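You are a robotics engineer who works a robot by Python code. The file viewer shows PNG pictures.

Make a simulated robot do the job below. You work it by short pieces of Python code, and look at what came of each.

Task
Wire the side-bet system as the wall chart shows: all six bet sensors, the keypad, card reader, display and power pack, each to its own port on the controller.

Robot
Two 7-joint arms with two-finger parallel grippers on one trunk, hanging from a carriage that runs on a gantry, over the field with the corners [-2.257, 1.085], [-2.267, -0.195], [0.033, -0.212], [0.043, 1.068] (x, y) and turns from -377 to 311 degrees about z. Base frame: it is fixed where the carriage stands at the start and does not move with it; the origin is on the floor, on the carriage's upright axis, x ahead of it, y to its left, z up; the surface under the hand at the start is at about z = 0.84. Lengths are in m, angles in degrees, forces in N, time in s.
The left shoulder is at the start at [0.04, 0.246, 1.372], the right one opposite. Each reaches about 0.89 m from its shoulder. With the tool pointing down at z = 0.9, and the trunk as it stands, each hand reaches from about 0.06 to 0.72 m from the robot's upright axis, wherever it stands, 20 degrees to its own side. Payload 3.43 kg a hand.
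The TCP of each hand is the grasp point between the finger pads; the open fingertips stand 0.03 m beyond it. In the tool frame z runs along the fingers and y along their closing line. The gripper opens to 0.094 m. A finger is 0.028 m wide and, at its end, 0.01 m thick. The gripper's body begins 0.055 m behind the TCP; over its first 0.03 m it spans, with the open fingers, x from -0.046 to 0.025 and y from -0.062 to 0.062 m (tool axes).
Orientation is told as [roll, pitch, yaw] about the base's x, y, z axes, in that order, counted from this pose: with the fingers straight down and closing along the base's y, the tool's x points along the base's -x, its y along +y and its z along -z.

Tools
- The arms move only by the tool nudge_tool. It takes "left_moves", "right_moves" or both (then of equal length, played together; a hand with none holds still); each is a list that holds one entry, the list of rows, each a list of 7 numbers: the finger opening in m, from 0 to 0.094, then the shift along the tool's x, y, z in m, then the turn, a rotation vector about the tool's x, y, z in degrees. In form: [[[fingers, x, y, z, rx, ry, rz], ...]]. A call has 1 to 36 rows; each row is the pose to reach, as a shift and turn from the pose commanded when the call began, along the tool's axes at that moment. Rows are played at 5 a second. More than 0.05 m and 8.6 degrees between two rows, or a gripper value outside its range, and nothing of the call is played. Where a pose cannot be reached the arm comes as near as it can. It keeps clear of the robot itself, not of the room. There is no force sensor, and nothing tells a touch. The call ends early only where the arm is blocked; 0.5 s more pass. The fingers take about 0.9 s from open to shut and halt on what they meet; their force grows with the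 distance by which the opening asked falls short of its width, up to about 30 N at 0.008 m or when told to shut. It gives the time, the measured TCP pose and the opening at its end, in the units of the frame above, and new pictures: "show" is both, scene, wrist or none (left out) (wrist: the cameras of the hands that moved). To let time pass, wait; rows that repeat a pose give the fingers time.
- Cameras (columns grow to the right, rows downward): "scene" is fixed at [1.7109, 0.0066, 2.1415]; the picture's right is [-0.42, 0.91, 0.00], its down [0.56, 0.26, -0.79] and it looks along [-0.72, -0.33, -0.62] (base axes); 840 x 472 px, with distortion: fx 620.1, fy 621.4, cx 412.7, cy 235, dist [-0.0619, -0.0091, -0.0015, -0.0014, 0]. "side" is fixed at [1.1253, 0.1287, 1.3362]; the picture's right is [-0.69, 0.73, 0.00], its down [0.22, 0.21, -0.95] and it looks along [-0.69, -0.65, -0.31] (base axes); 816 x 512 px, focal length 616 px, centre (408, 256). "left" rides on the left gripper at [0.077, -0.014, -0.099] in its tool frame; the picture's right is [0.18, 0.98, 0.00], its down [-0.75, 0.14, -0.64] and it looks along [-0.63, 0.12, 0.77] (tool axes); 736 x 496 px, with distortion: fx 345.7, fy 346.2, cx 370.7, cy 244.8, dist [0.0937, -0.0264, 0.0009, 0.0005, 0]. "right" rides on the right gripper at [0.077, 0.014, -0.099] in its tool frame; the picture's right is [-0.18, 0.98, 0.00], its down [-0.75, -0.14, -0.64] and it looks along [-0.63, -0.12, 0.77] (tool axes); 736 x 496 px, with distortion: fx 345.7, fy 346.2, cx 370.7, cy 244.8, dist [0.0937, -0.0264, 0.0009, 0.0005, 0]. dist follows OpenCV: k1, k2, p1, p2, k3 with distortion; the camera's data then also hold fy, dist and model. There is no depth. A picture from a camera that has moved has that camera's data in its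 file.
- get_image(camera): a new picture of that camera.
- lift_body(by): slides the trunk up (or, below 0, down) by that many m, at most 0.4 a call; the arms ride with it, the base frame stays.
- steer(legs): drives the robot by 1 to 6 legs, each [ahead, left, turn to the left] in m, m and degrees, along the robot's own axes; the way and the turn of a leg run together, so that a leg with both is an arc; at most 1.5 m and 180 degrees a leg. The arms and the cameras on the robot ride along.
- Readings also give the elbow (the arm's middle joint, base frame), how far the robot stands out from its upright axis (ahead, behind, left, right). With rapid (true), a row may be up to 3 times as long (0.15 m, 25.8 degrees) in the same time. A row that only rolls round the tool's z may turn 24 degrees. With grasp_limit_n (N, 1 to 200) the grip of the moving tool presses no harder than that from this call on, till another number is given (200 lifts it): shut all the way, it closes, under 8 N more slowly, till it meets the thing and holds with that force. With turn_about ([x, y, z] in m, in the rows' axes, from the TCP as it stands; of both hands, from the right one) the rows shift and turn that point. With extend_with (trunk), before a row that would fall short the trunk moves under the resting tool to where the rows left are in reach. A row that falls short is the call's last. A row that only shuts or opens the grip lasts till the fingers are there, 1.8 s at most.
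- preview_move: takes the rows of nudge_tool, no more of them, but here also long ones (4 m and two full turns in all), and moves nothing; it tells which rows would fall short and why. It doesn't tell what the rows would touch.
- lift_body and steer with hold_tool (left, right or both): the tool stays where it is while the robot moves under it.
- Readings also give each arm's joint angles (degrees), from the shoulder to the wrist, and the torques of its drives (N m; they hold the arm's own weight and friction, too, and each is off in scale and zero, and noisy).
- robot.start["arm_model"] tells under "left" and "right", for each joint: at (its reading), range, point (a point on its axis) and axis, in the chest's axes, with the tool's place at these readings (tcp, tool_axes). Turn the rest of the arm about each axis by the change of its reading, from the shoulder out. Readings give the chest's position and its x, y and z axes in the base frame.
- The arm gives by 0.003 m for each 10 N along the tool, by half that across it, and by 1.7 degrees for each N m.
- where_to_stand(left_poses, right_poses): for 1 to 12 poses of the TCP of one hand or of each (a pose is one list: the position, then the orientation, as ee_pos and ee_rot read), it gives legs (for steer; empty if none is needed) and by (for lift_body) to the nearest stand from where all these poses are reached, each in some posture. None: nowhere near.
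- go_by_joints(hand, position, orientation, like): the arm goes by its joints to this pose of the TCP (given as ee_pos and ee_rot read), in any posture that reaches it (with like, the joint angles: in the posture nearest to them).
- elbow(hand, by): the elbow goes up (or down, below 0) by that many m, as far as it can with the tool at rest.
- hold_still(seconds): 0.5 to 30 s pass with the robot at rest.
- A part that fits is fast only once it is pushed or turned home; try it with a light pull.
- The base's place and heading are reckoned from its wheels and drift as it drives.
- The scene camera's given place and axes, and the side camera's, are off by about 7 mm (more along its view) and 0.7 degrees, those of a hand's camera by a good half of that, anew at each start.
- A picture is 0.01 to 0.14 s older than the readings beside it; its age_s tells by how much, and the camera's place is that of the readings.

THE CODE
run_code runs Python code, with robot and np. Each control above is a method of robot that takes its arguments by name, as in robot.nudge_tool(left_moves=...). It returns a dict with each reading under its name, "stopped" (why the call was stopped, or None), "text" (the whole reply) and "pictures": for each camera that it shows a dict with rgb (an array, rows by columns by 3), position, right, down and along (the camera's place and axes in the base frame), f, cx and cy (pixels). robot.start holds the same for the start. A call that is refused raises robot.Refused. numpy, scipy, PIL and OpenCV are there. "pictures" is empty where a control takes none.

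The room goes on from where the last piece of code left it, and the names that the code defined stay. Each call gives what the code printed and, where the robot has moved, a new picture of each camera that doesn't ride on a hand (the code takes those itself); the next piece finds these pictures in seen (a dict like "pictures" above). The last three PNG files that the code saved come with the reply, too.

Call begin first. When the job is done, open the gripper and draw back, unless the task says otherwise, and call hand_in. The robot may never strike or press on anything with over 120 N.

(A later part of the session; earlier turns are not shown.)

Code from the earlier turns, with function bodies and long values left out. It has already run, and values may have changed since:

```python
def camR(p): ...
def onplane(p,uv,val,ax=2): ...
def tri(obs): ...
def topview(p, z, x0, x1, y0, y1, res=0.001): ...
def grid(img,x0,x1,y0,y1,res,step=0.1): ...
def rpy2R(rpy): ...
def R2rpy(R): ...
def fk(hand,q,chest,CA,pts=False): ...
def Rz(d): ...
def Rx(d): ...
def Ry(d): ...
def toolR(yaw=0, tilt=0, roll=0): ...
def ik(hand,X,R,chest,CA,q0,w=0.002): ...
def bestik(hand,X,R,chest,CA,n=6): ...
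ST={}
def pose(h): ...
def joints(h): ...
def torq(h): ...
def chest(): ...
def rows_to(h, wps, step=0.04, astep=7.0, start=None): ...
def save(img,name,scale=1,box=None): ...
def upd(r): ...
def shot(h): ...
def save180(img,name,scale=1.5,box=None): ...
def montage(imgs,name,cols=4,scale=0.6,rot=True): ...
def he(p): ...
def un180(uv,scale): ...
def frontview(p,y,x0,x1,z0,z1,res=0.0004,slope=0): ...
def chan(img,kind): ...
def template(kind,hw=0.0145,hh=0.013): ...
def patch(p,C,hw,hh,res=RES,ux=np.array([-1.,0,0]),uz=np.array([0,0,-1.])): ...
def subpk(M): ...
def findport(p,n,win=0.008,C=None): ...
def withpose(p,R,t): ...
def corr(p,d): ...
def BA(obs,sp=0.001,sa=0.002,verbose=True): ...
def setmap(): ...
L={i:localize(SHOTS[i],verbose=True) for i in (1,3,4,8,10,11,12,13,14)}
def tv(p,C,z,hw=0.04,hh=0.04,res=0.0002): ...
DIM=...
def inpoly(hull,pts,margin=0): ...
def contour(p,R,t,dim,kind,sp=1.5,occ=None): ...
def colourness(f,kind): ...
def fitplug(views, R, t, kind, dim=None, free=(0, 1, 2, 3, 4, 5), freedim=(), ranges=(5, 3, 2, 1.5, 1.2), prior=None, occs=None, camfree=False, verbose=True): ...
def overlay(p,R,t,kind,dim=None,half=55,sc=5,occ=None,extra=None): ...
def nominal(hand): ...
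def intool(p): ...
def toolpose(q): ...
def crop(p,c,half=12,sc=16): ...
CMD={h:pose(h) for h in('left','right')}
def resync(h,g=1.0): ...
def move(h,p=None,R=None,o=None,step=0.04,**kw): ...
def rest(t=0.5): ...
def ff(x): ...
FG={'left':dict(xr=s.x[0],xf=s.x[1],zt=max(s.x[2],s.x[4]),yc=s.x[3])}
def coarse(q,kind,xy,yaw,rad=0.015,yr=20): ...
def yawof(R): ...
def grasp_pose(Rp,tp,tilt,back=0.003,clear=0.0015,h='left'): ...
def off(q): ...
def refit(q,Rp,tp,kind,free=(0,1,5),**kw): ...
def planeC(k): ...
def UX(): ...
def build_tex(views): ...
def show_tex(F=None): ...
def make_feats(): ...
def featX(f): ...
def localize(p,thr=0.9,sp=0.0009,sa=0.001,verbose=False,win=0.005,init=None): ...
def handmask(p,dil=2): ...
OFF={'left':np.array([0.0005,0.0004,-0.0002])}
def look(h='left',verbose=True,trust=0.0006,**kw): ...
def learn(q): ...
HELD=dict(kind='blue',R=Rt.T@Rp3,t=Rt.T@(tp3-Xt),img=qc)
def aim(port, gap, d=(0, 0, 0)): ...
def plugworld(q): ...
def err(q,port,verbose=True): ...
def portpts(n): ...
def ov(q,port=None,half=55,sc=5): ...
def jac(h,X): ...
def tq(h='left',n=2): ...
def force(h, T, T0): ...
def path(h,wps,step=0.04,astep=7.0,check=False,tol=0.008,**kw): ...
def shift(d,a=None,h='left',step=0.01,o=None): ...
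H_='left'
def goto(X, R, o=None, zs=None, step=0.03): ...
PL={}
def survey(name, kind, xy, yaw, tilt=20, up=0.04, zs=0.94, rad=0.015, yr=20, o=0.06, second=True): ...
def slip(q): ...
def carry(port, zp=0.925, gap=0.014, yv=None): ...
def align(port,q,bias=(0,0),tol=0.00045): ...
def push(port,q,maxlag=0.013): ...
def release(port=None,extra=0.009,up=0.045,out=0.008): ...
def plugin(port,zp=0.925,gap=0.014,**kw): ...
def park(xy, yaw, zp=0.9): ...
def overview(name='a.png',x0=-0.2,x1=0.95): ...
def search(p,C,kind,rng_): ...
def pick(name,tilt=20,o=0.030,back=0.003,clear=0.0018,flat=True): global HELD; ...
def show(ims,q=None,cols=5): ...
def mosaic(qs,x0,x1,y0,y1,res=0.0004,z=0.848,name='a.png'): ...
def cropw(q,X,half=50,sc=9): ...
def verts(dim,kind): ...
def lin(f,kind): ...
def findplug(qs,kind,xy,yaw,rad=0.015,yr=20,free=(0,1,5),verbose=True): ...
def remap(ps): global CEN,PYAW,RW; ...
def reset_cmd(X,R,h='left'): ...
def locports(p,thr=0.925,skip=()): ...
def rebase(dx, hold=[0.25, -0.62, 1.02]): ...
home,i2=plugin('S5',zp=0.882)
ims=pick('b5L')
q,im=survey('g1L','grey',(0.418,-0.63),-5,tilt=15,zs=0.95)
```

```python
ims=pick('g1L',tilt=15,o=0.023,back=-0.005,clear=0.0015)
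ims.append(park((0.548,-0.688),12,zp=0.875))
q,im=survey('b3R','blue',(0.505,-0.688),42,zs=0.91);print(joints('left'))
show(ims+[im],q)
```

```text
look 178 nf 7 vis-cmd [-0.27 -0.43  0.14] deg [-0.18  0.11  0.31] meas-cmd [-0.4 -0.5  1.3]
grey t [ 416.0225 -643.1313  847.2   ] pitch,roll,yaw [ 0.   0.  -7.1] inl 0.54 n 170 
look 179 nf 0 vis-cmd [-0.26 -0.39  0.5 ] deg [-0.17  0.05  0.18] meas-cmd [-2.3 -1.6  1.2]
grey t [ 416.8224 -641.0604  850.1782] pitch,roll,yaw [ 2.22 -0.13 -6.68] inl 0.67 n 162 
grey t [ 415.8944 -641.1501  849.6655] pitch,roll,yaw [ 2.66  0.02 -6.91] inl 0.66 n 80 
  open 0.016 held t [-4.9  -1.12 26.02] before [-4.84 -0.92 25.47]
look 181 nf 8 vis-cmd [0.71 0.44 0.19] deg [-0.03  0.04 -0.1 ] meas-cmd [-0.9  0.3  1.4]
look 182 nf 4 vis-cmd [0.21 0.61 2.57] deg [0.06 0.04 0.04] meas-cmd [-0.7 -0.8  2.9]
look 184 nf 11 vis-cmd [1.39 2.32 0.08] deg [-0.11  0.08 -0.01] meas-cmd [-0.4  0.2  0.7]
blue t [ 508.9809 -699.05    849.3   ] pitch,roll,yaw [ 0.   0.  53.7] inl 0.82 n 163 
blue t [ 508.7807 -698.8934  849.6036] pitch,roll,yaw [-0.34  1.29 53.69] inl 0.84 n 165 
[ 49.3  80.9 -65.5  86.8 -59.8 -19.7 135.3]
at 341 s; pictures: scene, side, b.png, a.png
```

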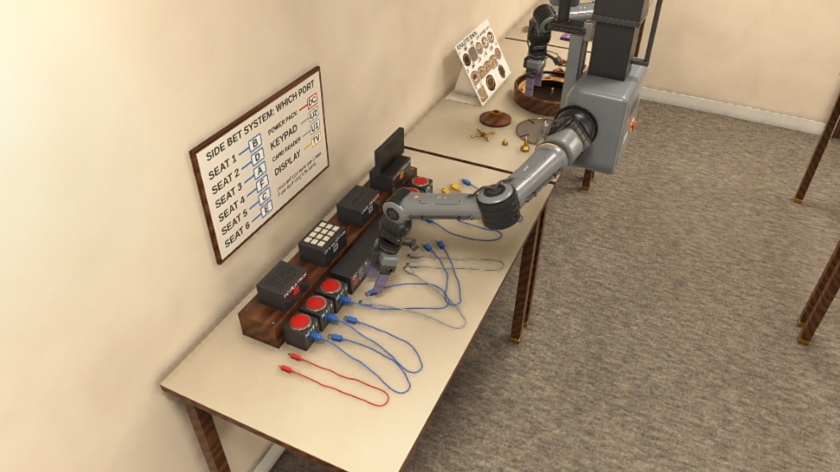

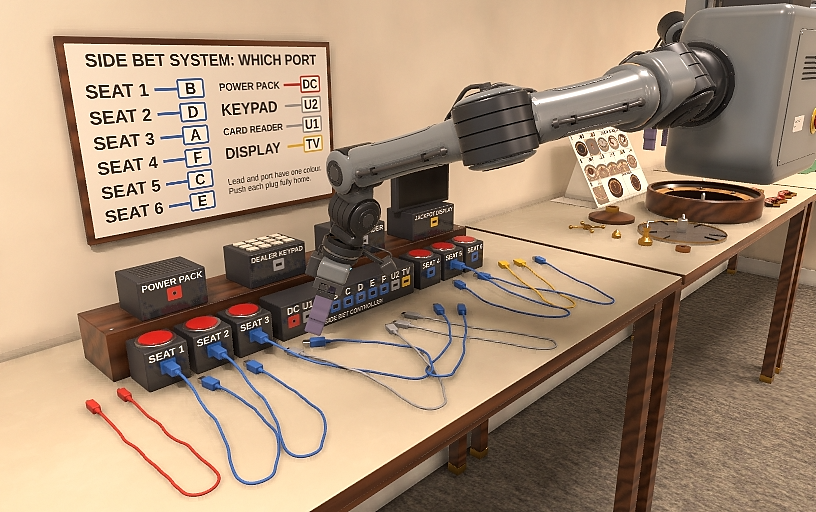

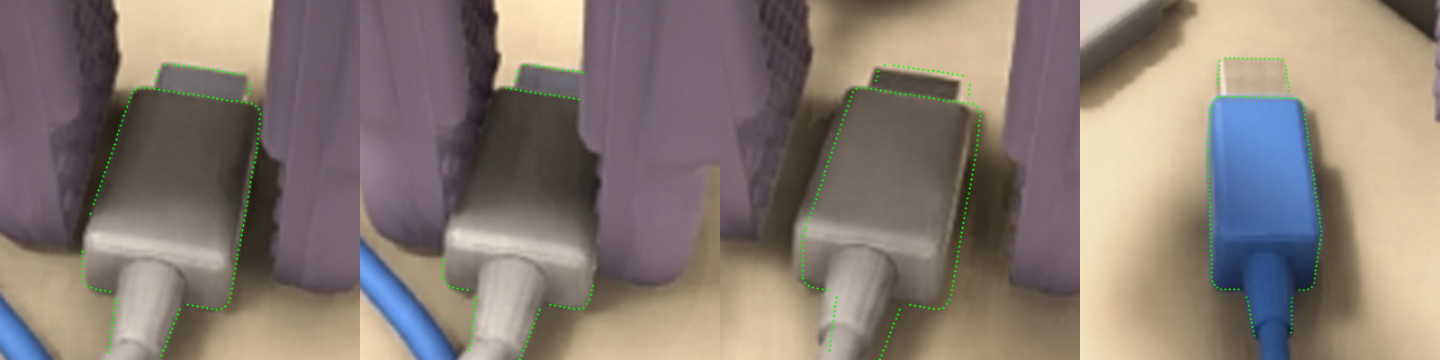

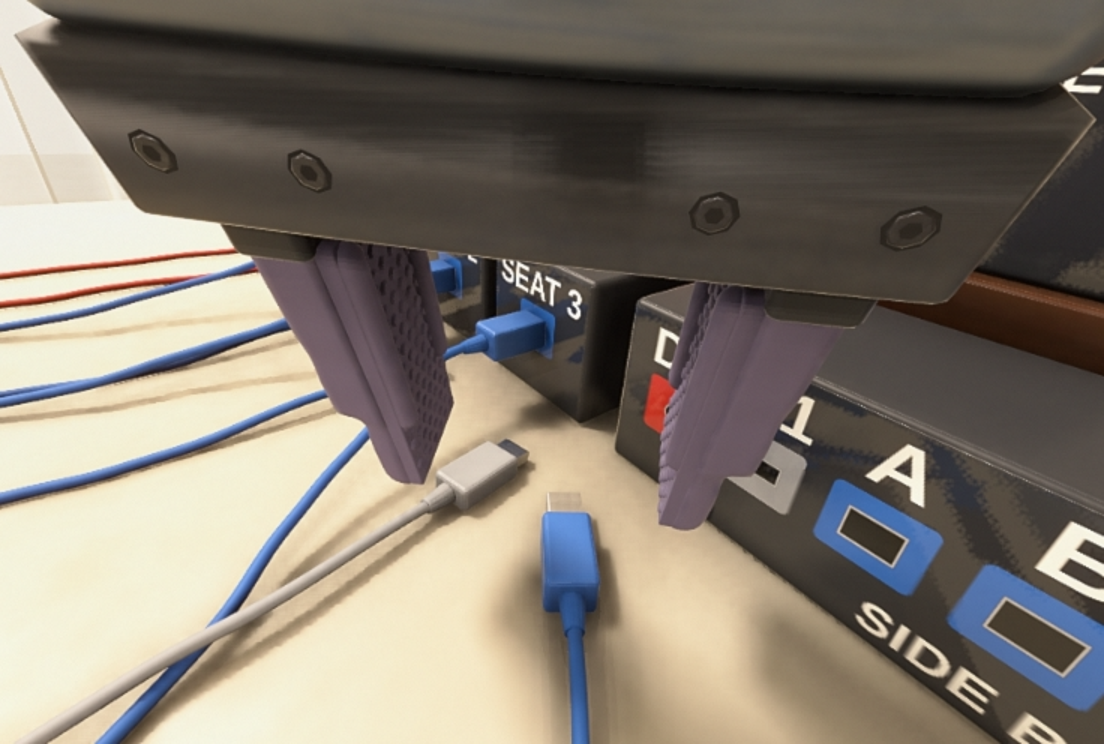

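```python
align.__defaults__=((0,0),0.00055)
ims=pick('b3R',o=0.028)
home,i2=plugin('A',zp=0.882)
if home:
    q,im=survey('g2R','grey',(0.289,-0.653),20,tilt=15,zs=0.94);show(ims+i2+[im],q,4)
else: show(ims+i2)
```

```text
look 185 nf 11 vis-cmd [ 1.82  2.87 -1.24] deg [-0.19  0.17 -0.05] meas-cmd [-1.3  0.5 -0.9]
blue t [ 509.0189 -699.0668  849.3   ] pitch,roll,yaw [ 0.    0.   53.75] inl 0.74 n 158 
look 186 nf 8 vis-cmd [ 1.4   2.02 -0.35] deg [-0.09  0.18 -0.08] meas-cmd [-1.7 -1.3  0.2]
blue t [ 509.0343 -699.1083  849.3219] pitch,roll,yaw [ 0.07 -0.21 53.84] inl 0.75 n 155 
blue t [ 508.2787 -700.3252  849.4366] pitch,roll,yaw [ 0.06  0.2  53.04] inl 0.92 n 50 
  open 0.0147 held t [-13.13  -1.16  32.01] before [-13.06  -0.92  31.98]
look 188 nf 30 vis-cmd [ 0.53  2.06 -0.3 ] deg [-0.23  0.06 -0.02] meas-cmd [ 1.1  1.6 -0.7]
  slip [-0.22 -0.13  0.83]
look 189 nf 29 vis-cmd [0.57 1.   0.72] deg [-0.24  0.06  0.02] meas-cmd [ 0.  -0.7  0.4]
  tip-port mm (side,out,up) [ 0.03 12.83  1.16] deg [-0.24  0.06  0.02]
look 190 nf 28 vis-cmd [0.09 1.74 0.9 ] deg [-0.21  0.06  0.01] meas-cmd [-0.7  1.3  0.1]
  tip-port mm (side,out,up) [-0.49  6.25  0.17] deg [-0.21  0.06  0.01]
look 191 nf 28 vis-cmd [ 0.36  2.41 -0.02] deg [-0.24  0.05  0.02] meas-cmd [-0.7  1.5  0.1]
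  tip-port mm (side,out,up) [ 0.27  2.16 -0.9 ] deg [-0.24  0.05  0.02]
look 192 nf 28 vis-cmd [-0.05  1.26  0.1 ] deg [-0.24  0.05  0.03] meas-cmd [-0.5  1.8  0. ]
  tip-port mm (side,out,up) [-0.13  6.35 -0.78] deg [-0.24  0.05  0.03]
look 193 nf 27 vis-cmd [-0.    0.54 -0.96] deg [-0.28  0.08 -0.03] meas-cmd [-0.9  0.1 -1.3]
  tip-port mm (side,out,up) [ 0.01  0.77 -1.04] deg [-0.28  0.08 -0.03]
look 194 nf 27 vis-cmd [ 0.79  1.44 -0.22] deg [-0.26  0.06  0.01] meas-cmd [0.2 1.1 1. ]
  tip-port mm (side,out,up) [ 0.83  8.41 -0.31] deg [-0.26  0.06  0.01]
look 195 nf 29 vis-cmd [0.   0.76 0.04] deg [-0.21  0.05  0.02] meas-cmd [-0.6 -0.3 -0.7]
  tip-port mm (side,out,up) [-0.77  0.83  0.23] deg [-0.21  0.05  0.02]
look 196 nf 28 vis-cmd [1.34 0.77 0.23] deg [-0.26  0.06  0.02] meas-cmd [ 1.1  0.1 -0.4]
  tip-port mm (side,out,up) [0.55 7.5  0.45] deg [-0.26  0.06  0.02]
look 197 nf 28 vis-cmd [ 0.44  0.61 -0.68] deg [-0.27  0.06  0.01] meas-cmd [-0.3  0.7 -0.6]
  tip-port mm (side,out,up) [-0.9   1.33 -0.91] deg [-0.27  0.06  0.01]
look 198 nf 28 vis-cmd [ 0.28  0.39 -0.41] deg [-0.25  0.06  0.01] meas-cmd [-0.4  0.5  0.6]
  tip-port mm (side,out,up) [-1.06  7.29 -0.65] deg [-0.25  0.06  0.01]
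look 199 nf 28 vis-cmd [0.46 1.24 0.87] deg [-0.21  0.07  0.01] meas-cmd [-0.2  2.1  0.6]
  tip-port mm (side,out,up) [0.18 2.37 1.25] deg [-0.21  0.06  0.01]
  not well aligned
  push nf 28 tip [-0.31 -1.7   0.25] deg [ 0.3  0.3 -0.1] lag 1.1 F [ 0.6 -1.9  1.1] slip [-0.1  -0.1   0.86]
  push nf 27 tip [-0.32 -5.31  0.2 ] deg [ 0.3  0.2 -0.1] lag 1.5 F [ 0.8 -4.  -2.4] slip [ 0.01 -0.12  0.85]
  push nf 27 tip [-0.31 -6.53  0.17] deg [ 0.6  0.1 -0.1] lag 4.1 F [ 0.6 -6.7 -2.8] slip [-0.15 -0.04  0.86]
  push nf 28 tip [ -0.26 -10.97   0.1 ] deg [ 0.6  0.3 -0.2] lag 3.7 F [ 1.8 -7.1 -2.8] slip [-0.06 -0.12  0.85]
  push nf 28 tip [ -0.22 -11.43   0.04] deg [ 0.9  0.3 -0.3] lag 7.1 F [  3.  -11.4  -3.4] slip [-0.08 -0.1   0.86]
look 205 nf 27 vis-cmd [ 0.31  2.1  -0.1 ] deg [ 0.07  0.26 -0.23] meas-cmd [-0.2  0.4  0. ]
  tip-port mm (side,out,up) [ -0.22 -11.43   0.13] deg [ 0.07  0.26 -0.23]
  HOME A
look 207 nf 22 vis-cmd [ 1.75  0.72 -0.4 ] deg [ 0.08  0.1  -0.03] meas-cmd [ 0.4 -0.8  1.3]
grey t [ 293.7278 -666.0807  847.2   ] pitch,roll,yaw [ 0.    0.   20.55] inl 0.41 n 153 
grey t [ 295.0533 -668.9294  843.571 ] pitch,roll,yaw [-1.45  1.94 20.63] inl 0.62 n 151
at 373 s; pictures: scene, side, b.png, a.png
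```

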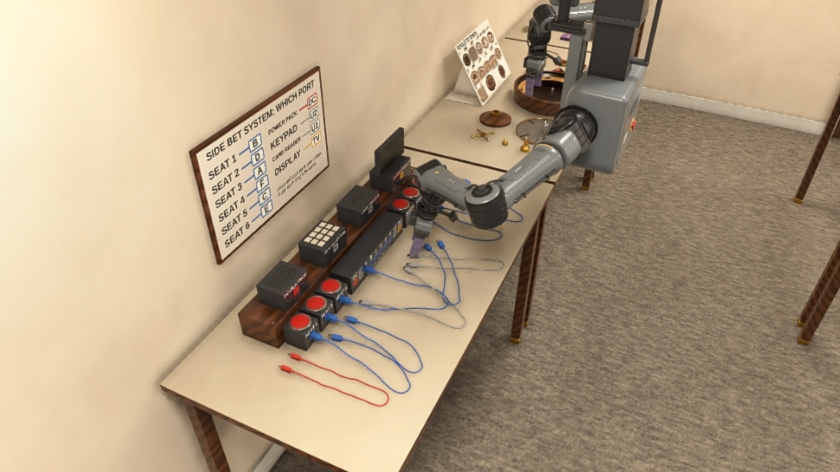

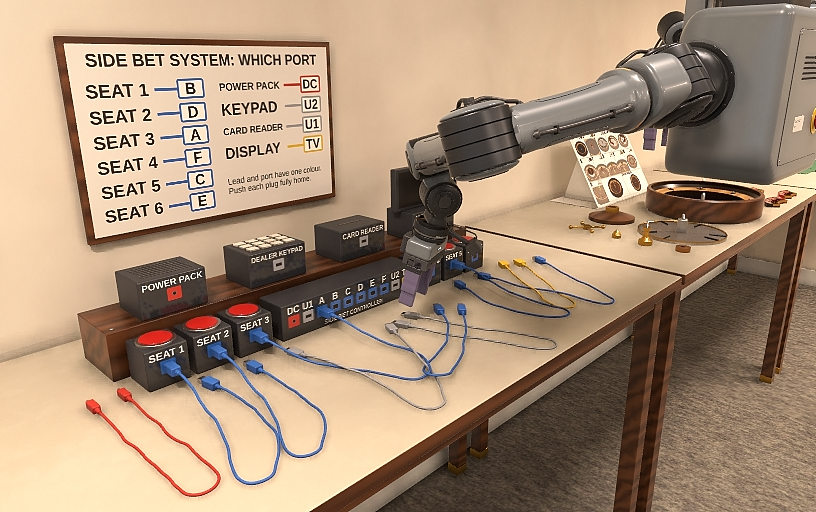

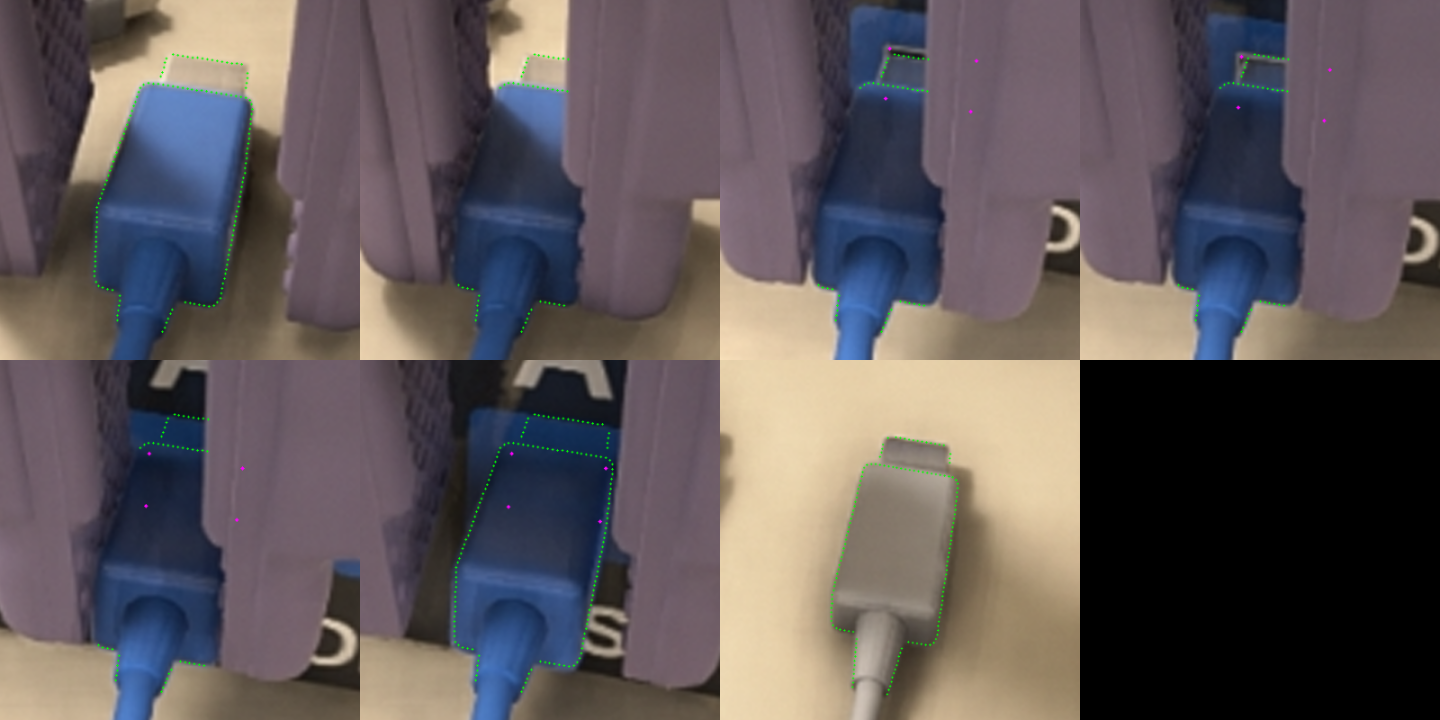

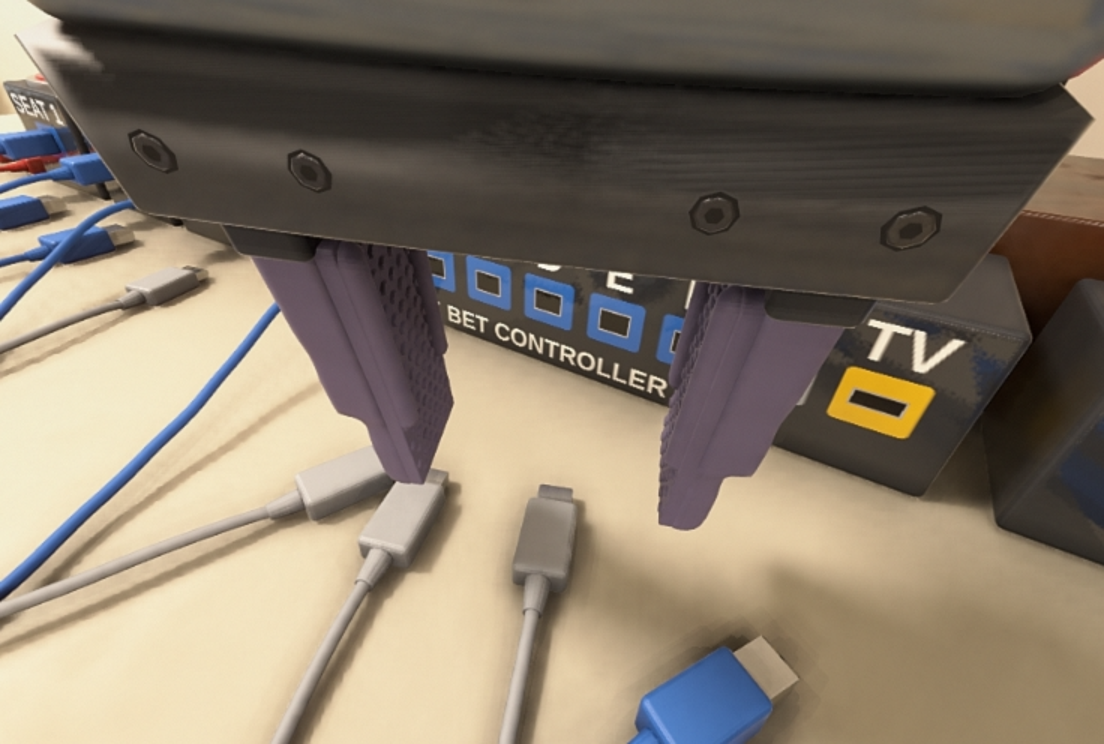

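```python
DIM['grey']=np.array([16.2,8.6,27.5,12.0,4.0,9.15,3.7,2.4,11.5])/1000
def pick(name,tilt=20,o=0.030,back=0.003,clear=0.0018,hov=0.032):
    global HELD
    P_=PL[name];kind=P_['kind'];Rp,tp=P_['R'],P_['t'];X,R=grasp_pose(Rp,tp,tilt,back,clear)
    r=path(H_,[(X-OFF[H_]+[0,0,hov],R,o,0.02),(X-OFF[H_]+[0,0,hov],R,o),(X-OFF[H_]+[0,0,0.016],R,o,0.01)]);rest();q=look();learn(q)
    if r.get('bad'): raise RuntimeError('hover failed')
    R1,t1,_,info=refit(q,Rp,tp,kind)
    if info['inl']>0.35 and np.linalg.norm(t1-tp)<0.004: Rp,tp=R1,t1
    else: print('  refit doubtful')
    known=q['nf']>=3
    X,R=grasp_pose(Rp,tp,tilt,back,clear)
    r=move(H_,X-OFF[H_],R,step=0.006);rest();qb=look();learn(qb)
    if r.get('bad') or pose(H_)[0][2]-CMD[H_][0][2]>0.0045: raise RuntimeError('descent hindered')
    R2,t2,_,info=refit(qb,Rp,tp,kind,free=(0,1,2,5) if (kind=='blue' and qb['nf']<3) else (0,1,5))
    move(H_,o=0.0);rest();p=shot(H_);p['cmd']=CMD[H_];qc=localize(p,init=withpose(p,camR(qb),qb['position']),sp=0.00015,sa=0.0005);L[p['id']]=qc
    Xt,Rt=toolpose(qc);Xb,Rb=toolpose(qb)
    Rh=toolR(0,np.degrees(np.arcsin(-Rb[2,0]))).T
    th=Rb.T@(t2-Xb);th[1]=FG[H_]['yc']-0.0002
    R3,t3,_,info=fitplug([qc],Rt@Rh,Xt+Rt@th,kind,free=(0,1),ranges=(2.5,1.5,1.2),occs=[handmask(qc)],prior=[0.0005]*6)
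    t3=Rt.T@(t3-Xt);t3[1]=th[1]
    HELD=dict(kind=kind,R=Rh,t=t3,img=qc,name=name,tilt=tilt)
    print('  open',ST[H_+'_opening'],'held t',(HELD['t']*1000).round(2),'before',(th*1000).round(2))
    if abs(ST[H_+'_opening']-DIM[kind][0])>0.003: raise RuntimeError('odd grip')
    return [overlay(qb,R2,t2,kind,occ=handmask(qb),sc=4),ov(qc,sc=4)]
def align(port,q,bias=(0,0),tol=0.0008):
    # the arm lands with a random error each time: average the offsets, aim by the mean
    b=np.array([bias[0],0,bias[1]]);offs=[off(q)];e,a=err(q,port,False);Rc=None
    for k,gap in enumerate([0.007,0.0035,0.002,0.004,0.002,0.004,0.002]):
        X,R=aim(port,gap,b)
        move(H_,X-np.mean(offs[-4:],0),R,step=0.01,tol=0.02);rest();q=look();offs.append(off(q));e,a=err(q,port);e=e-b
        if k>=1 and q['nf']>=2 and abs(e[0])<tol and abs(e[2])<tol: break
    else: print('  not well aligned')
    return q
Rp,tp,_,info=refit(PL['g2R']['q'],PL['g2R']['R'],PL['g2R']['t'],'grey')
ims=pick('g2R',tilt=15,o=0.026,clear=0.0015)
ims.append(park((0.312,-0.70),12,zp=0.856))
q,im=survey('b4R','blue',(0.2,-0.597),-44,zs=0.91);print(joints('left'))
show(ims+[im],q)
```

```text
grey t [ 293.6082 -666.1088  847.2   ] pitch,roll,yaw [ 0.    0.   20.67] inl 0.64 n 151 
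look 208 nf 7 vis-cmd [ 0.89 -0.24 -0.38] deg [-0.    0.15 -0.23] meas-cmd [-0.5 -1.9  0.2]
grey t [ 293.5514 -666.0055  847.2   ] pitch,roll,yaw [ 0.    0.   19.74] inl 0.71 n 153 
look 209 nf 0 vis-cmd [ 0.17 -0.73 -0.31] deg [0.11 0.08 0.11] meas-cmd [-0.3 -1.   0.2]
grey t [ 292.9736 -666.3505  847.2   ] pitch,roll,yaw [ 0.    0.   18.92] inl 0.39 n 155 
grey t [ 292.9198 -666.2394  847.2003] pitch,roll,yaw [-0.    0.04 19.85] inl 0.33 n 61 
  open 0.0158 held t [-13.85  -0.92  30.59] before [-13.97  -0.92  30.62]
look 211 nf 12 vis-cmd [ 0.2  -0.06 -1.16] deg [-0.33 -0.11  0.2 ] meas-cmd [-1.  -0.8 -1.7]
look 212 nf 6 vis-cmd [ 0.62  0.26 -1.18] deg [-0.16 -0.2   0.14] meas-cmd [ 0.6 -0.7 -0.5]
look 214 nf 14 vis-cmd [-1.07 -1.14 -0.54] deg [0.16 0.12 0.23] meas-cmd [ 0.5 -0.  -0.4]
blue t [ 192.3706 -605.4407  849.3   ] pitch,roll,yaw [  0.     0.   -47.43] inl 0.75 n 166 
blue t [ 192.1364 -605.8205  848.8806] pitch,roll,yaw [ -0.52  -0.35 -47.43] inl 0.77 n 164 
[ 47.5  81.3 -71.  125.4 -53.3 -16.5  83. ]
at 386 s; pictures: scene, side, b.png, a.png
```

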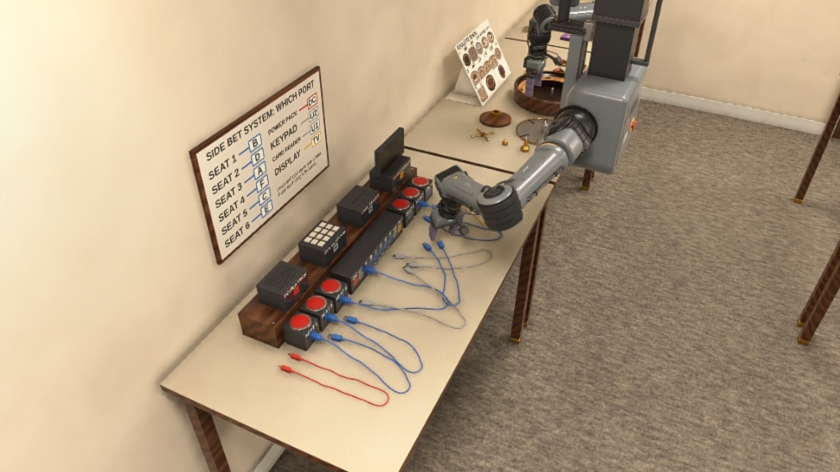

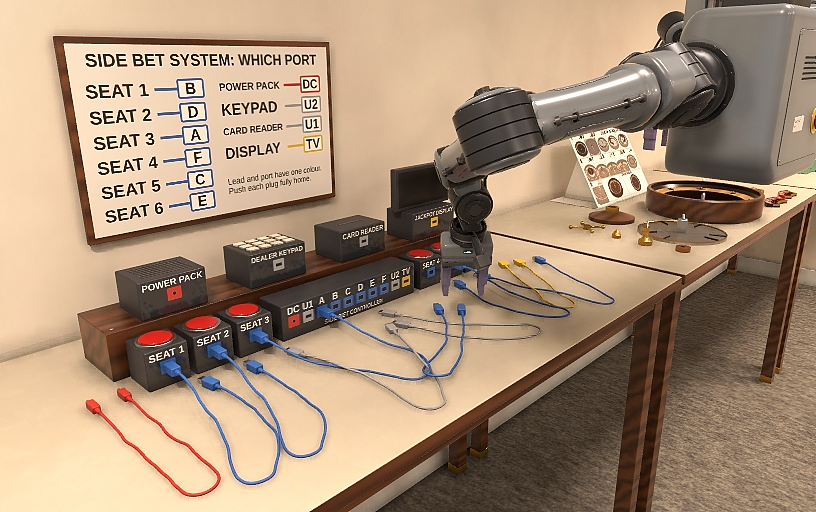

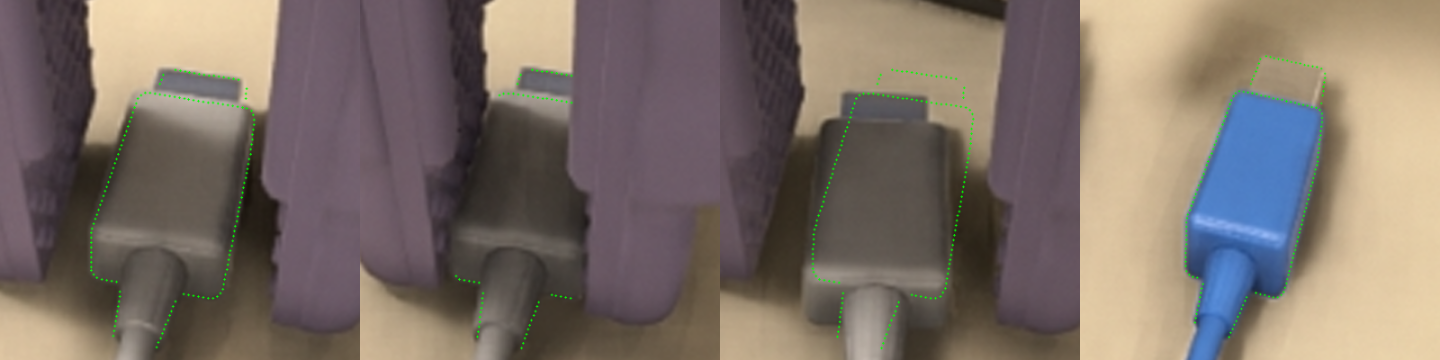

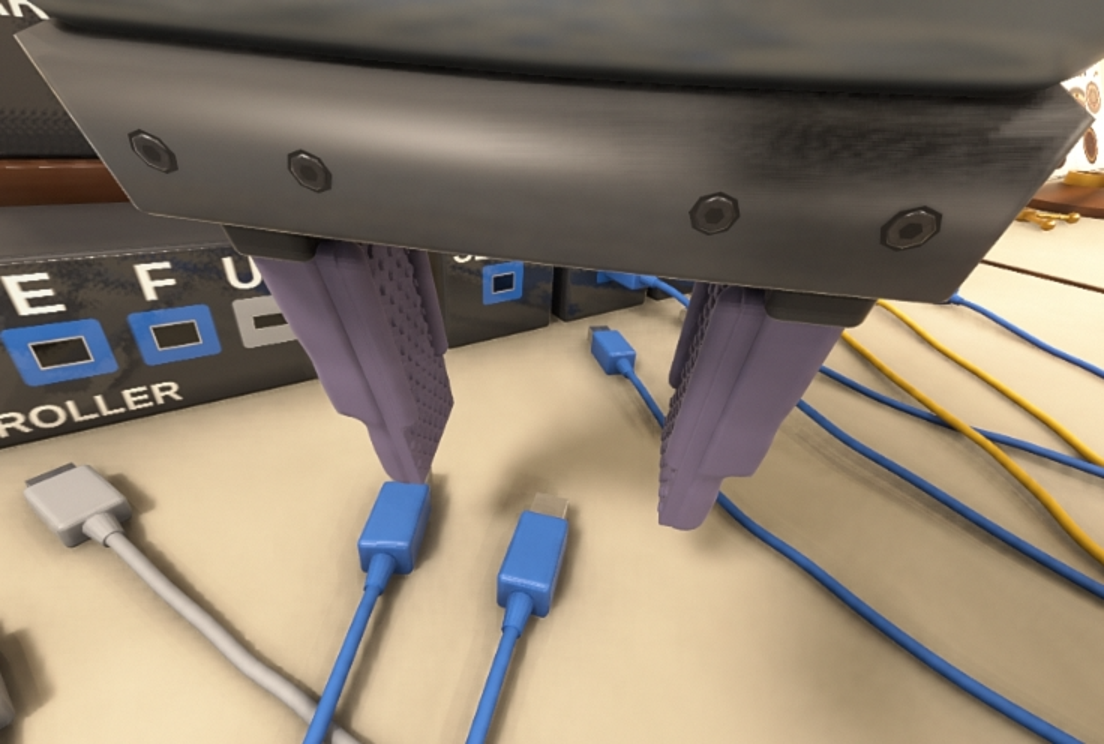

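```python
q,im=survey('b4L','blue',(0.233,-0.629),-30,zs=None)
ims=[im]+pick('b4L',o=0.027)
home,i2=plugin('F',zp=0.882)
show(ims+i2,None,4)
if home:
    goto([0.27,-0.60,0.97],toolR(0,0),0.094,0.97);q=look();save180(q,'a.png')
```

```text
look 215 nf 21 vis-cmd [-0.59 -1.32 -0.1 ] deg [-0.22 -0.02 -0.07] meas-cmd [0.6 0.  0.8]
blue t [ 224.8577 -642.5037  849.3   ] pitch,roll,yaw [  0.     0.   -35.18] inl 0.86 n 156 
blue t [ 224.6562 -642.9642  848.8333] pitch,roll,yaw [ -0.54   0.27 -35.28] inl 0.87 n 156 
look 216 nf 17 vis-cmd [-1.35 -0.27  0.54] deg [-0.14 -0.05  0.12] meas-cmd [1.5 0.4 1.7]
blue t [ 224.8743 -642.4113  849.3   ] pitch,roll,yaw [  0.     0.   -35.22] inl 0.82 n 157 
look 217 nf 11 vis-cmd [-1.29 -0.32 -0.61] deg [-0.02 -0.12  0.1 ] meas-cmd [ 1.1  0.4 -0. ]
blue t [ 224.9283 -642.4549  849.3   ] pitch,roll,yaw [  0.     0.   -35.36] inl 0.88 n 155 
blue t [ 224.947  -642.5014  849.3238] pitch,roll,yaw [ -0.01  -0.11 -35.12] inl 0.88 n 50 
  open 0.0151 held t [-13.86  -0.92  30.13] before [-13.84  -0.92  30.13]
look 219 nf 31 vis-cmd [ 0.2   1.3  -0.56] deg [-0.32  0.15  0.02] meas-cmd [-0.1  1.5 -0.4]
  slip [-0.26 -0.45  0.45]
look 220 nf 29 vis-cmd [ 0.09  1.15 -0.49] deg [-0.26  0.14  0.01] meas-cmd [-0.7  1.  -0.4]
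  tip-port mm (side,out,up) [-0.17 13.74  0.24] deg [-0.26  0.14  0.01]
look 221 nf 28 vis-cmd [ 0.54  1.74 -1.48] deg [-0.31  0.13  0.02] meas-cmd [-0.2  0.8 -1.3]
  tip-port mm (side,out,up) [ 0.41  7.46 -0.8 ] deg [-0.31  0.13  0.02]
look 222 nf 29 vis-cmd [ 0.78  0.78 -1.17] deg [-0.23  0.11  0.03] meas-cmd [-0.3  1.8 -1.1]
  tip-port mm (side,out,up) [ 0.44  2.74 -0.05] deg [-0.23  0.11  0.03]
  push nf 29 tip [-0.15 -1.58  0.12] deg [-0.1  0.2 -0. ] lag 1.4 F [ 0.7 -1.7  0.4] slip [-0.63 -0.6   0.48]
  push nf 27 tip [-0.27 -5.09  0.14] deg [0.4 0.1 0. ] lag 1.6 F [ 0.3 -3.4  0.4] slip [-0.75 -0.62  0.49]
  push nf 27 tip [-0.16 -6.86  0.08] deg [ 0.5  0.1 -0.1] lag 3.8 F [ 1.2 -6.7 -1.9] slip [-0.71 -0.66  0.49]
  push nf 30 tip [  0.02 -11.29   0.02] deg [ 0.5  0.1 -0. ] lag 3.4 F [ 0.8 -7.1 -1.8] slip [-0.73 -0.69  0.5 ]
  push nf 30 tip [  0.02 -11.34  -0.  ] deg [ 0.7  0.  -0.1] lag 7.3 F [  1.3 -11.1  -2.8] slip [-0.54 -0.8   0.49]
look 228 nf 30 vis-cmd [ 0.53  1.53 -0.74] deg [ 0.25  0.23 -0.14] meas-cmd [ 0.2  1.  -1. ]
  tip-port mm (side,out,up) [  0.04 -11.28   0.1 ] deg [ 0.25  0.23 -0.14]
  HOME F
look 230 nf 24 vis-cmd [3.9  2.76 0.05] deg [-0.06  0.2   0.03] meas-cmd [3.7 1.4 2.1]
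at 410 s; pictures: scene, side, b.png, a.png
```

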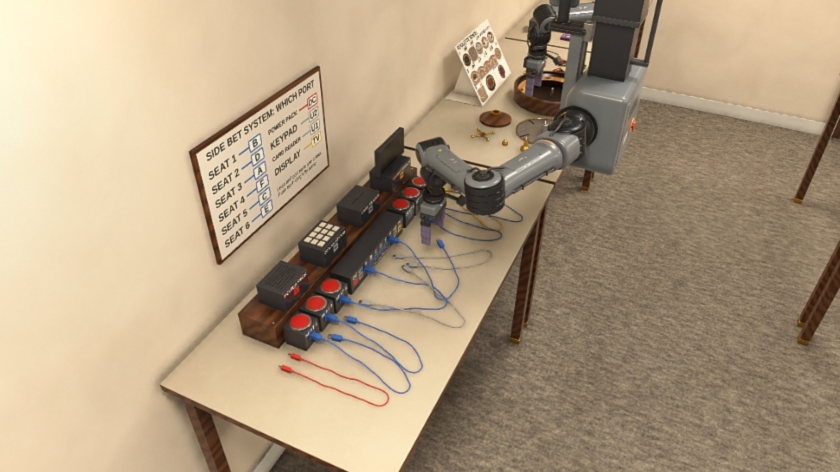

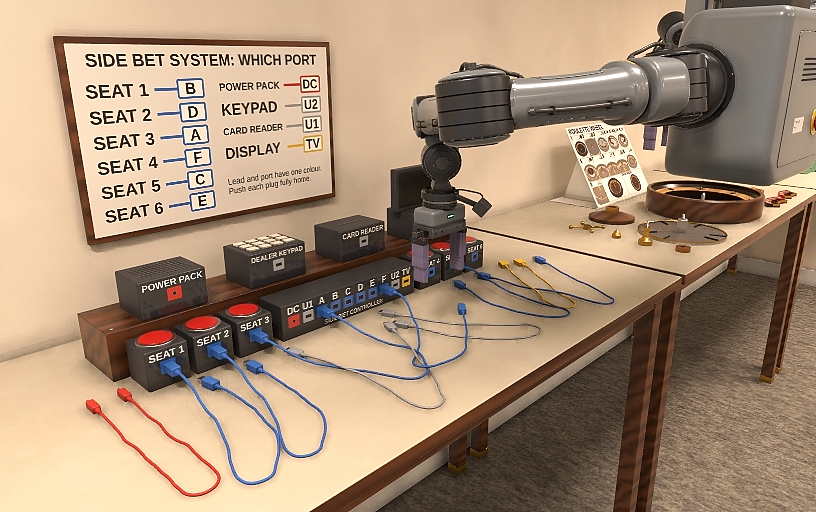

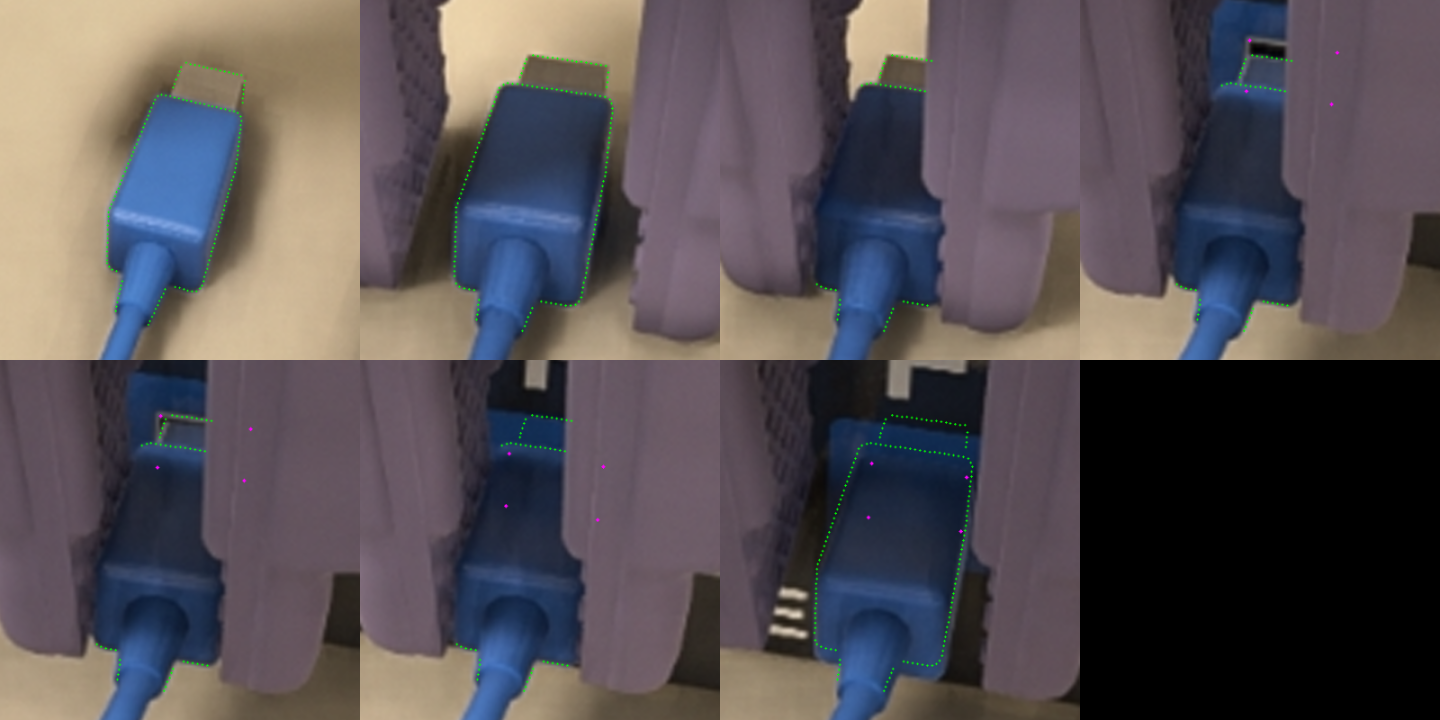

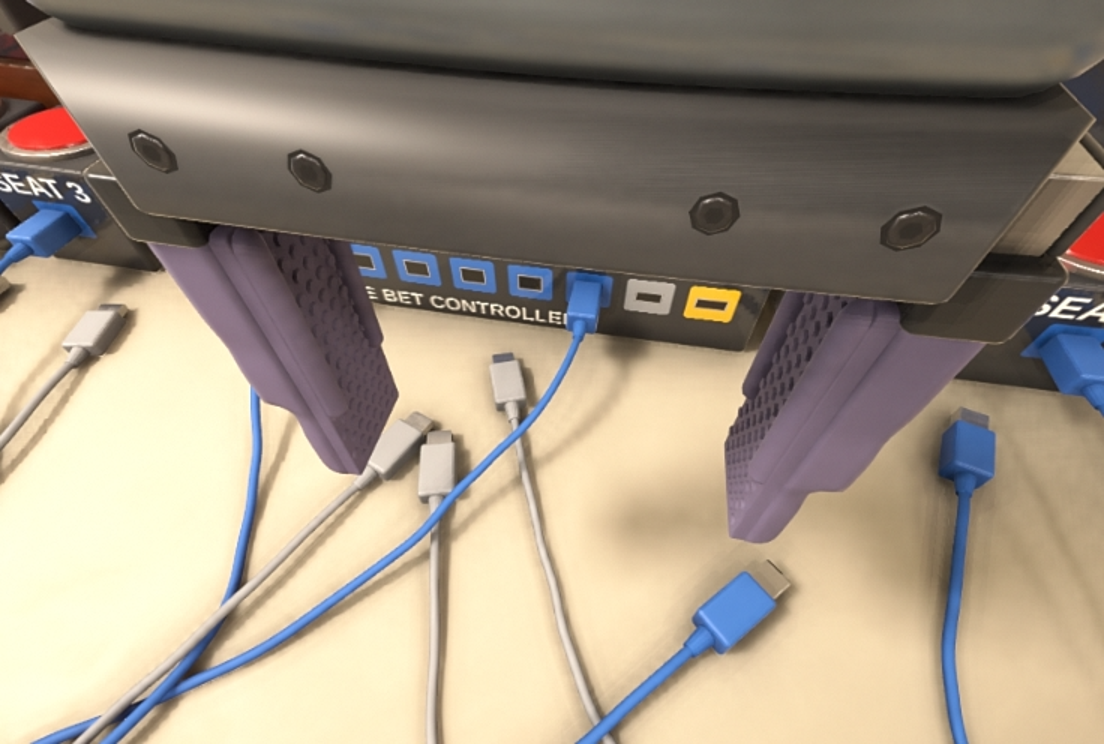

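```python
q,im=survey('b4R','blue',(0.204,-0.596),-50,zs=0.95)
ims=[im]+pick('b4R',o=0.03)
q=carry('S4',zp=0.882);T=tq();print(T)
show(ims+[ov(q,'S4',sc=4)],q)
```

```text
look 231 nf 7 vis-cmd [-2.87  1.73 -0.71] deg [-0.13 -0.08 -0.07] meas-cmd [-0.5  1.1 -0.4]
blue t [ 189.4721 -607.532   849.3   ] pitch,roll,yaw [  0.     0.   -44.77] inl 0.92 n 155 
blue t [ 189.9208 -607.0851  849.8025] pitch,roll,yaw [  1.05  -0.18 -44.72] inl 0.91 n 154 
look 232 nf 6 vis-cmd [-3.27  0.34 -0.11] deg [ 0.02 -0.06 -0.06] meas-cmd [-0.4  0.6  0.8]
blue t [ 189.6582 -607.662   849.3   ] pitch,roll,yaw [  0.     0.   -44.55] inl 0.80 n 161 
look 233 nf 2 vis-cmd [-2.66  0.38 -0.38] deg [ 0.03 -0.09  0.12] meas-cmd [-0.8  1.4 -0.7]
blue t [ 189.304  -608.215   848.6764] pitch,roll,yaw [  0.     0.   -45.05] inl 0.70 n 155 
blue t [ 189.3753 -608.6618  848.6153] pitch,roll,yaw [  0.01  -0.04 -44.42] inl 0.90 n 49 
  open 0.015 held t [-14.66  -0.92  32.03] before [-14.37  -0.92  31.93]
look 235 nf 21 vis-cmd [ 1.52 -0.57  0.24] deg [-0.23  0.03  0.06] meas-cmd [ 0.8 -0.7 -0.4]
  slip [-0.31 -0.98  0.55]
look 236 nf 18 vis-cmd [ 2.21  0.59 -0.83] deg [-0.23  0.04  0.04] meas-cmd [ 2.  -0.3 -1.8]
  tip-port mm (side,out,up) [ 0.7  15.06 -0.92] deg [-0.23  0.04  0.04]
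[13.72    2.8667 10.7     2.22    0.2633 -0.3333  0.18  ]
at 422 s; pictures: scene, side, b.png, a.png
```

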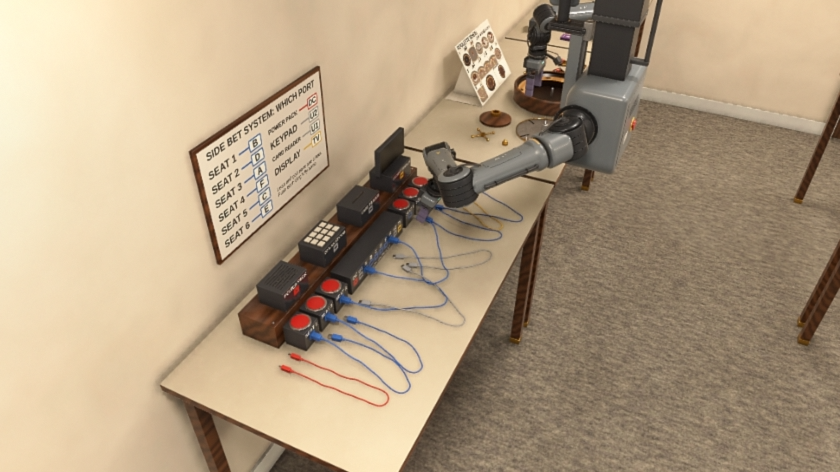

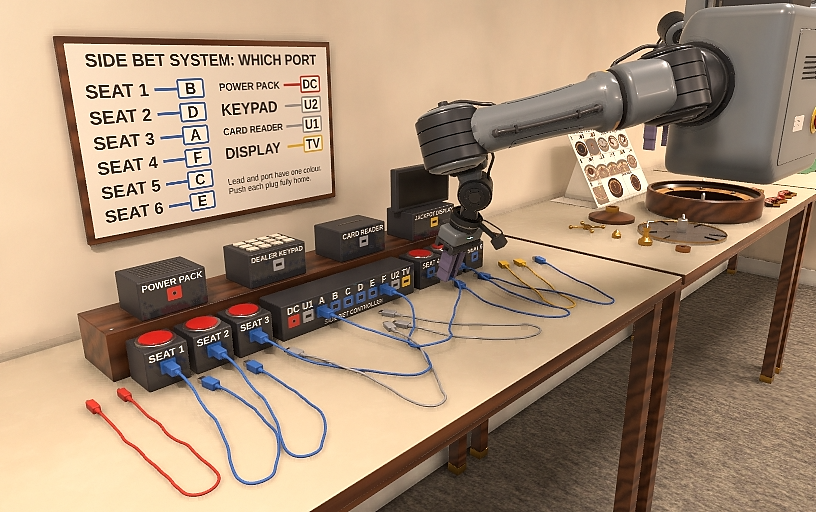

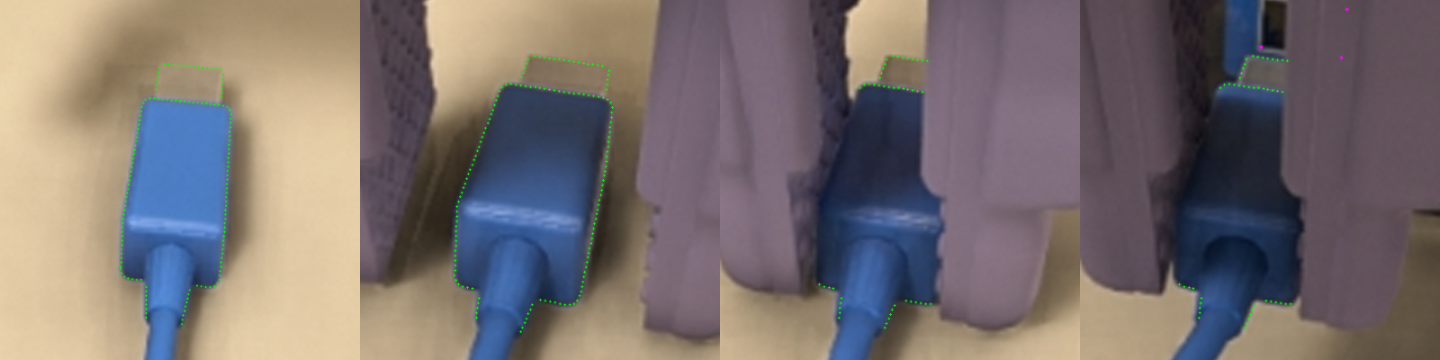

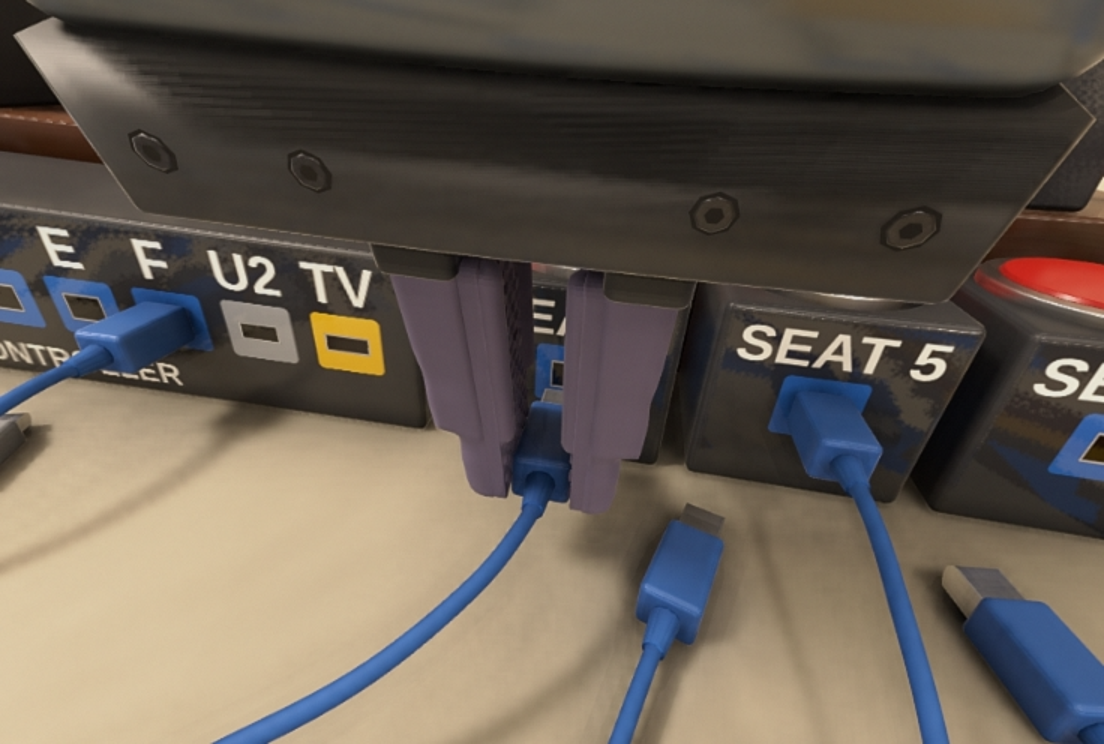

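```python
q=align('S4',q);home,q,ims=push('S4',q)
if home:
    ims.append(release('S4'));qs=[]
    for X,o in [([0.26,-0.60,0.97],(0,0,0)),([0.36,-0.62,0.95],(0,0,0)),([0.40,-0.53,0.97],(0,-3,0)),([0.52,-0.58,0.97],(0,0,0))]:
        goto(X,toolR(*o),0.094,0.97);qs.append(look())
    mosaic(qs,0.08,0.68,-0.76,-0.42,name='c.png');save180(qs[1],'a.png',2)
show(ims)
```

```text
look 237 nf 18 vis-cmd [ 1.7  -0.   -0.69] deg [-0.33  0.02  0.06] meas-cmd [ 0.5  0.4 -0.7]
  tip-port mm (side,out,up) [-0.48  6.26  0.35] deg [-0.33  0.02  0.06]
look 238 nf 18 vis-cmd [ 1.88  0.06 -0.57] deg [-0.21  0.03  0.04] meas-cmd [ 0.8  0.5 -0.3]
  tip-port mm (side,out,up) [-0.07  3.17  0.32] deg [-0.21  0.03  0.04]
  push nf 19 tip [-0.31 -1.99 -0.28] deg [ 0.  -0.1  0.1] lag 0.9 F [-1.1 -2.4 -0.6] slip [-0.5  -1.08  0.57]
  push nf 19 tip [-0.3  -5.52 -0.28] deg [ 0.2 -0.1  0.1] lag 1.3 F [-0.5 -3.8  0.8] slip [-0.42 -0.98  0.58]
  push nf 19 tip [-0.35 -6.87 -0.31] deg [ 0.4 -0.2  0.1] lag 3.9 F [-0.7 -7.   0.5] slip [-0.47 -1.04  0.58]
  push nf 19 tip [ -0.34 -10.61  -0.32] deg [ 0.4 -0.2  0.2] lag 4.1 F [-1.1 -7.5  0.3] slip [-0.43 -1.05  0.56]
  push nf 19 tip [ -0.32 -11.86  -0.36] deg [ 0.6 -0.1 -0. ] lag 6.8 F [  0.4 -11.6  -0. ] slip [-0.48 -1.05  0.57]
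  push nf 19 tip [ -0.36 -11.87  -0.47] deg [ 1.1 -0.2 -0.2] lag 10.6 F [  1.5 -18.2  -2. ] slip [-0.49 -1.07  0.56]
look 245 nf 19 vis-cmd [ 1.55  0.98 -0.95] deg [ 0.18 -0.11  0.06] meas-cmd [ 0.2  2.2 -1.9]
  tip-port mm (side,out,up) [ -0.33 -11.85  -0.31] deg [ 0.18 -0.1   0.06]
  HOME S4
look 247 nf 28 vis-cmd [ 1.01 -0.02  0.48] deg [-0.3  -0.11 -0.12] meas-cmd [ 0.4 -0.8  1.1]
look 248 nf 22 vis-cmd [1.36 1.74 1.48] deg [-0.32 -0.12 -0.11] meas-cmd [ 1.1 -0.2  0.4]
look 249 nf 0 vis-cmd [ 1.66  0.68 -0.92] deg [-0.25 -0.22  0.23] meas-cmd [-0.3  0.5  1. ]
look 250 nf 0 vis-cmd [ 1.79  0.17 -0.75] deg [ 0.08 -0.13  0.05] meas-cmd [-0.4 -0.8 -0.4]
at 444 s; pictures: scene, side, c.png, a.png, b.png
```

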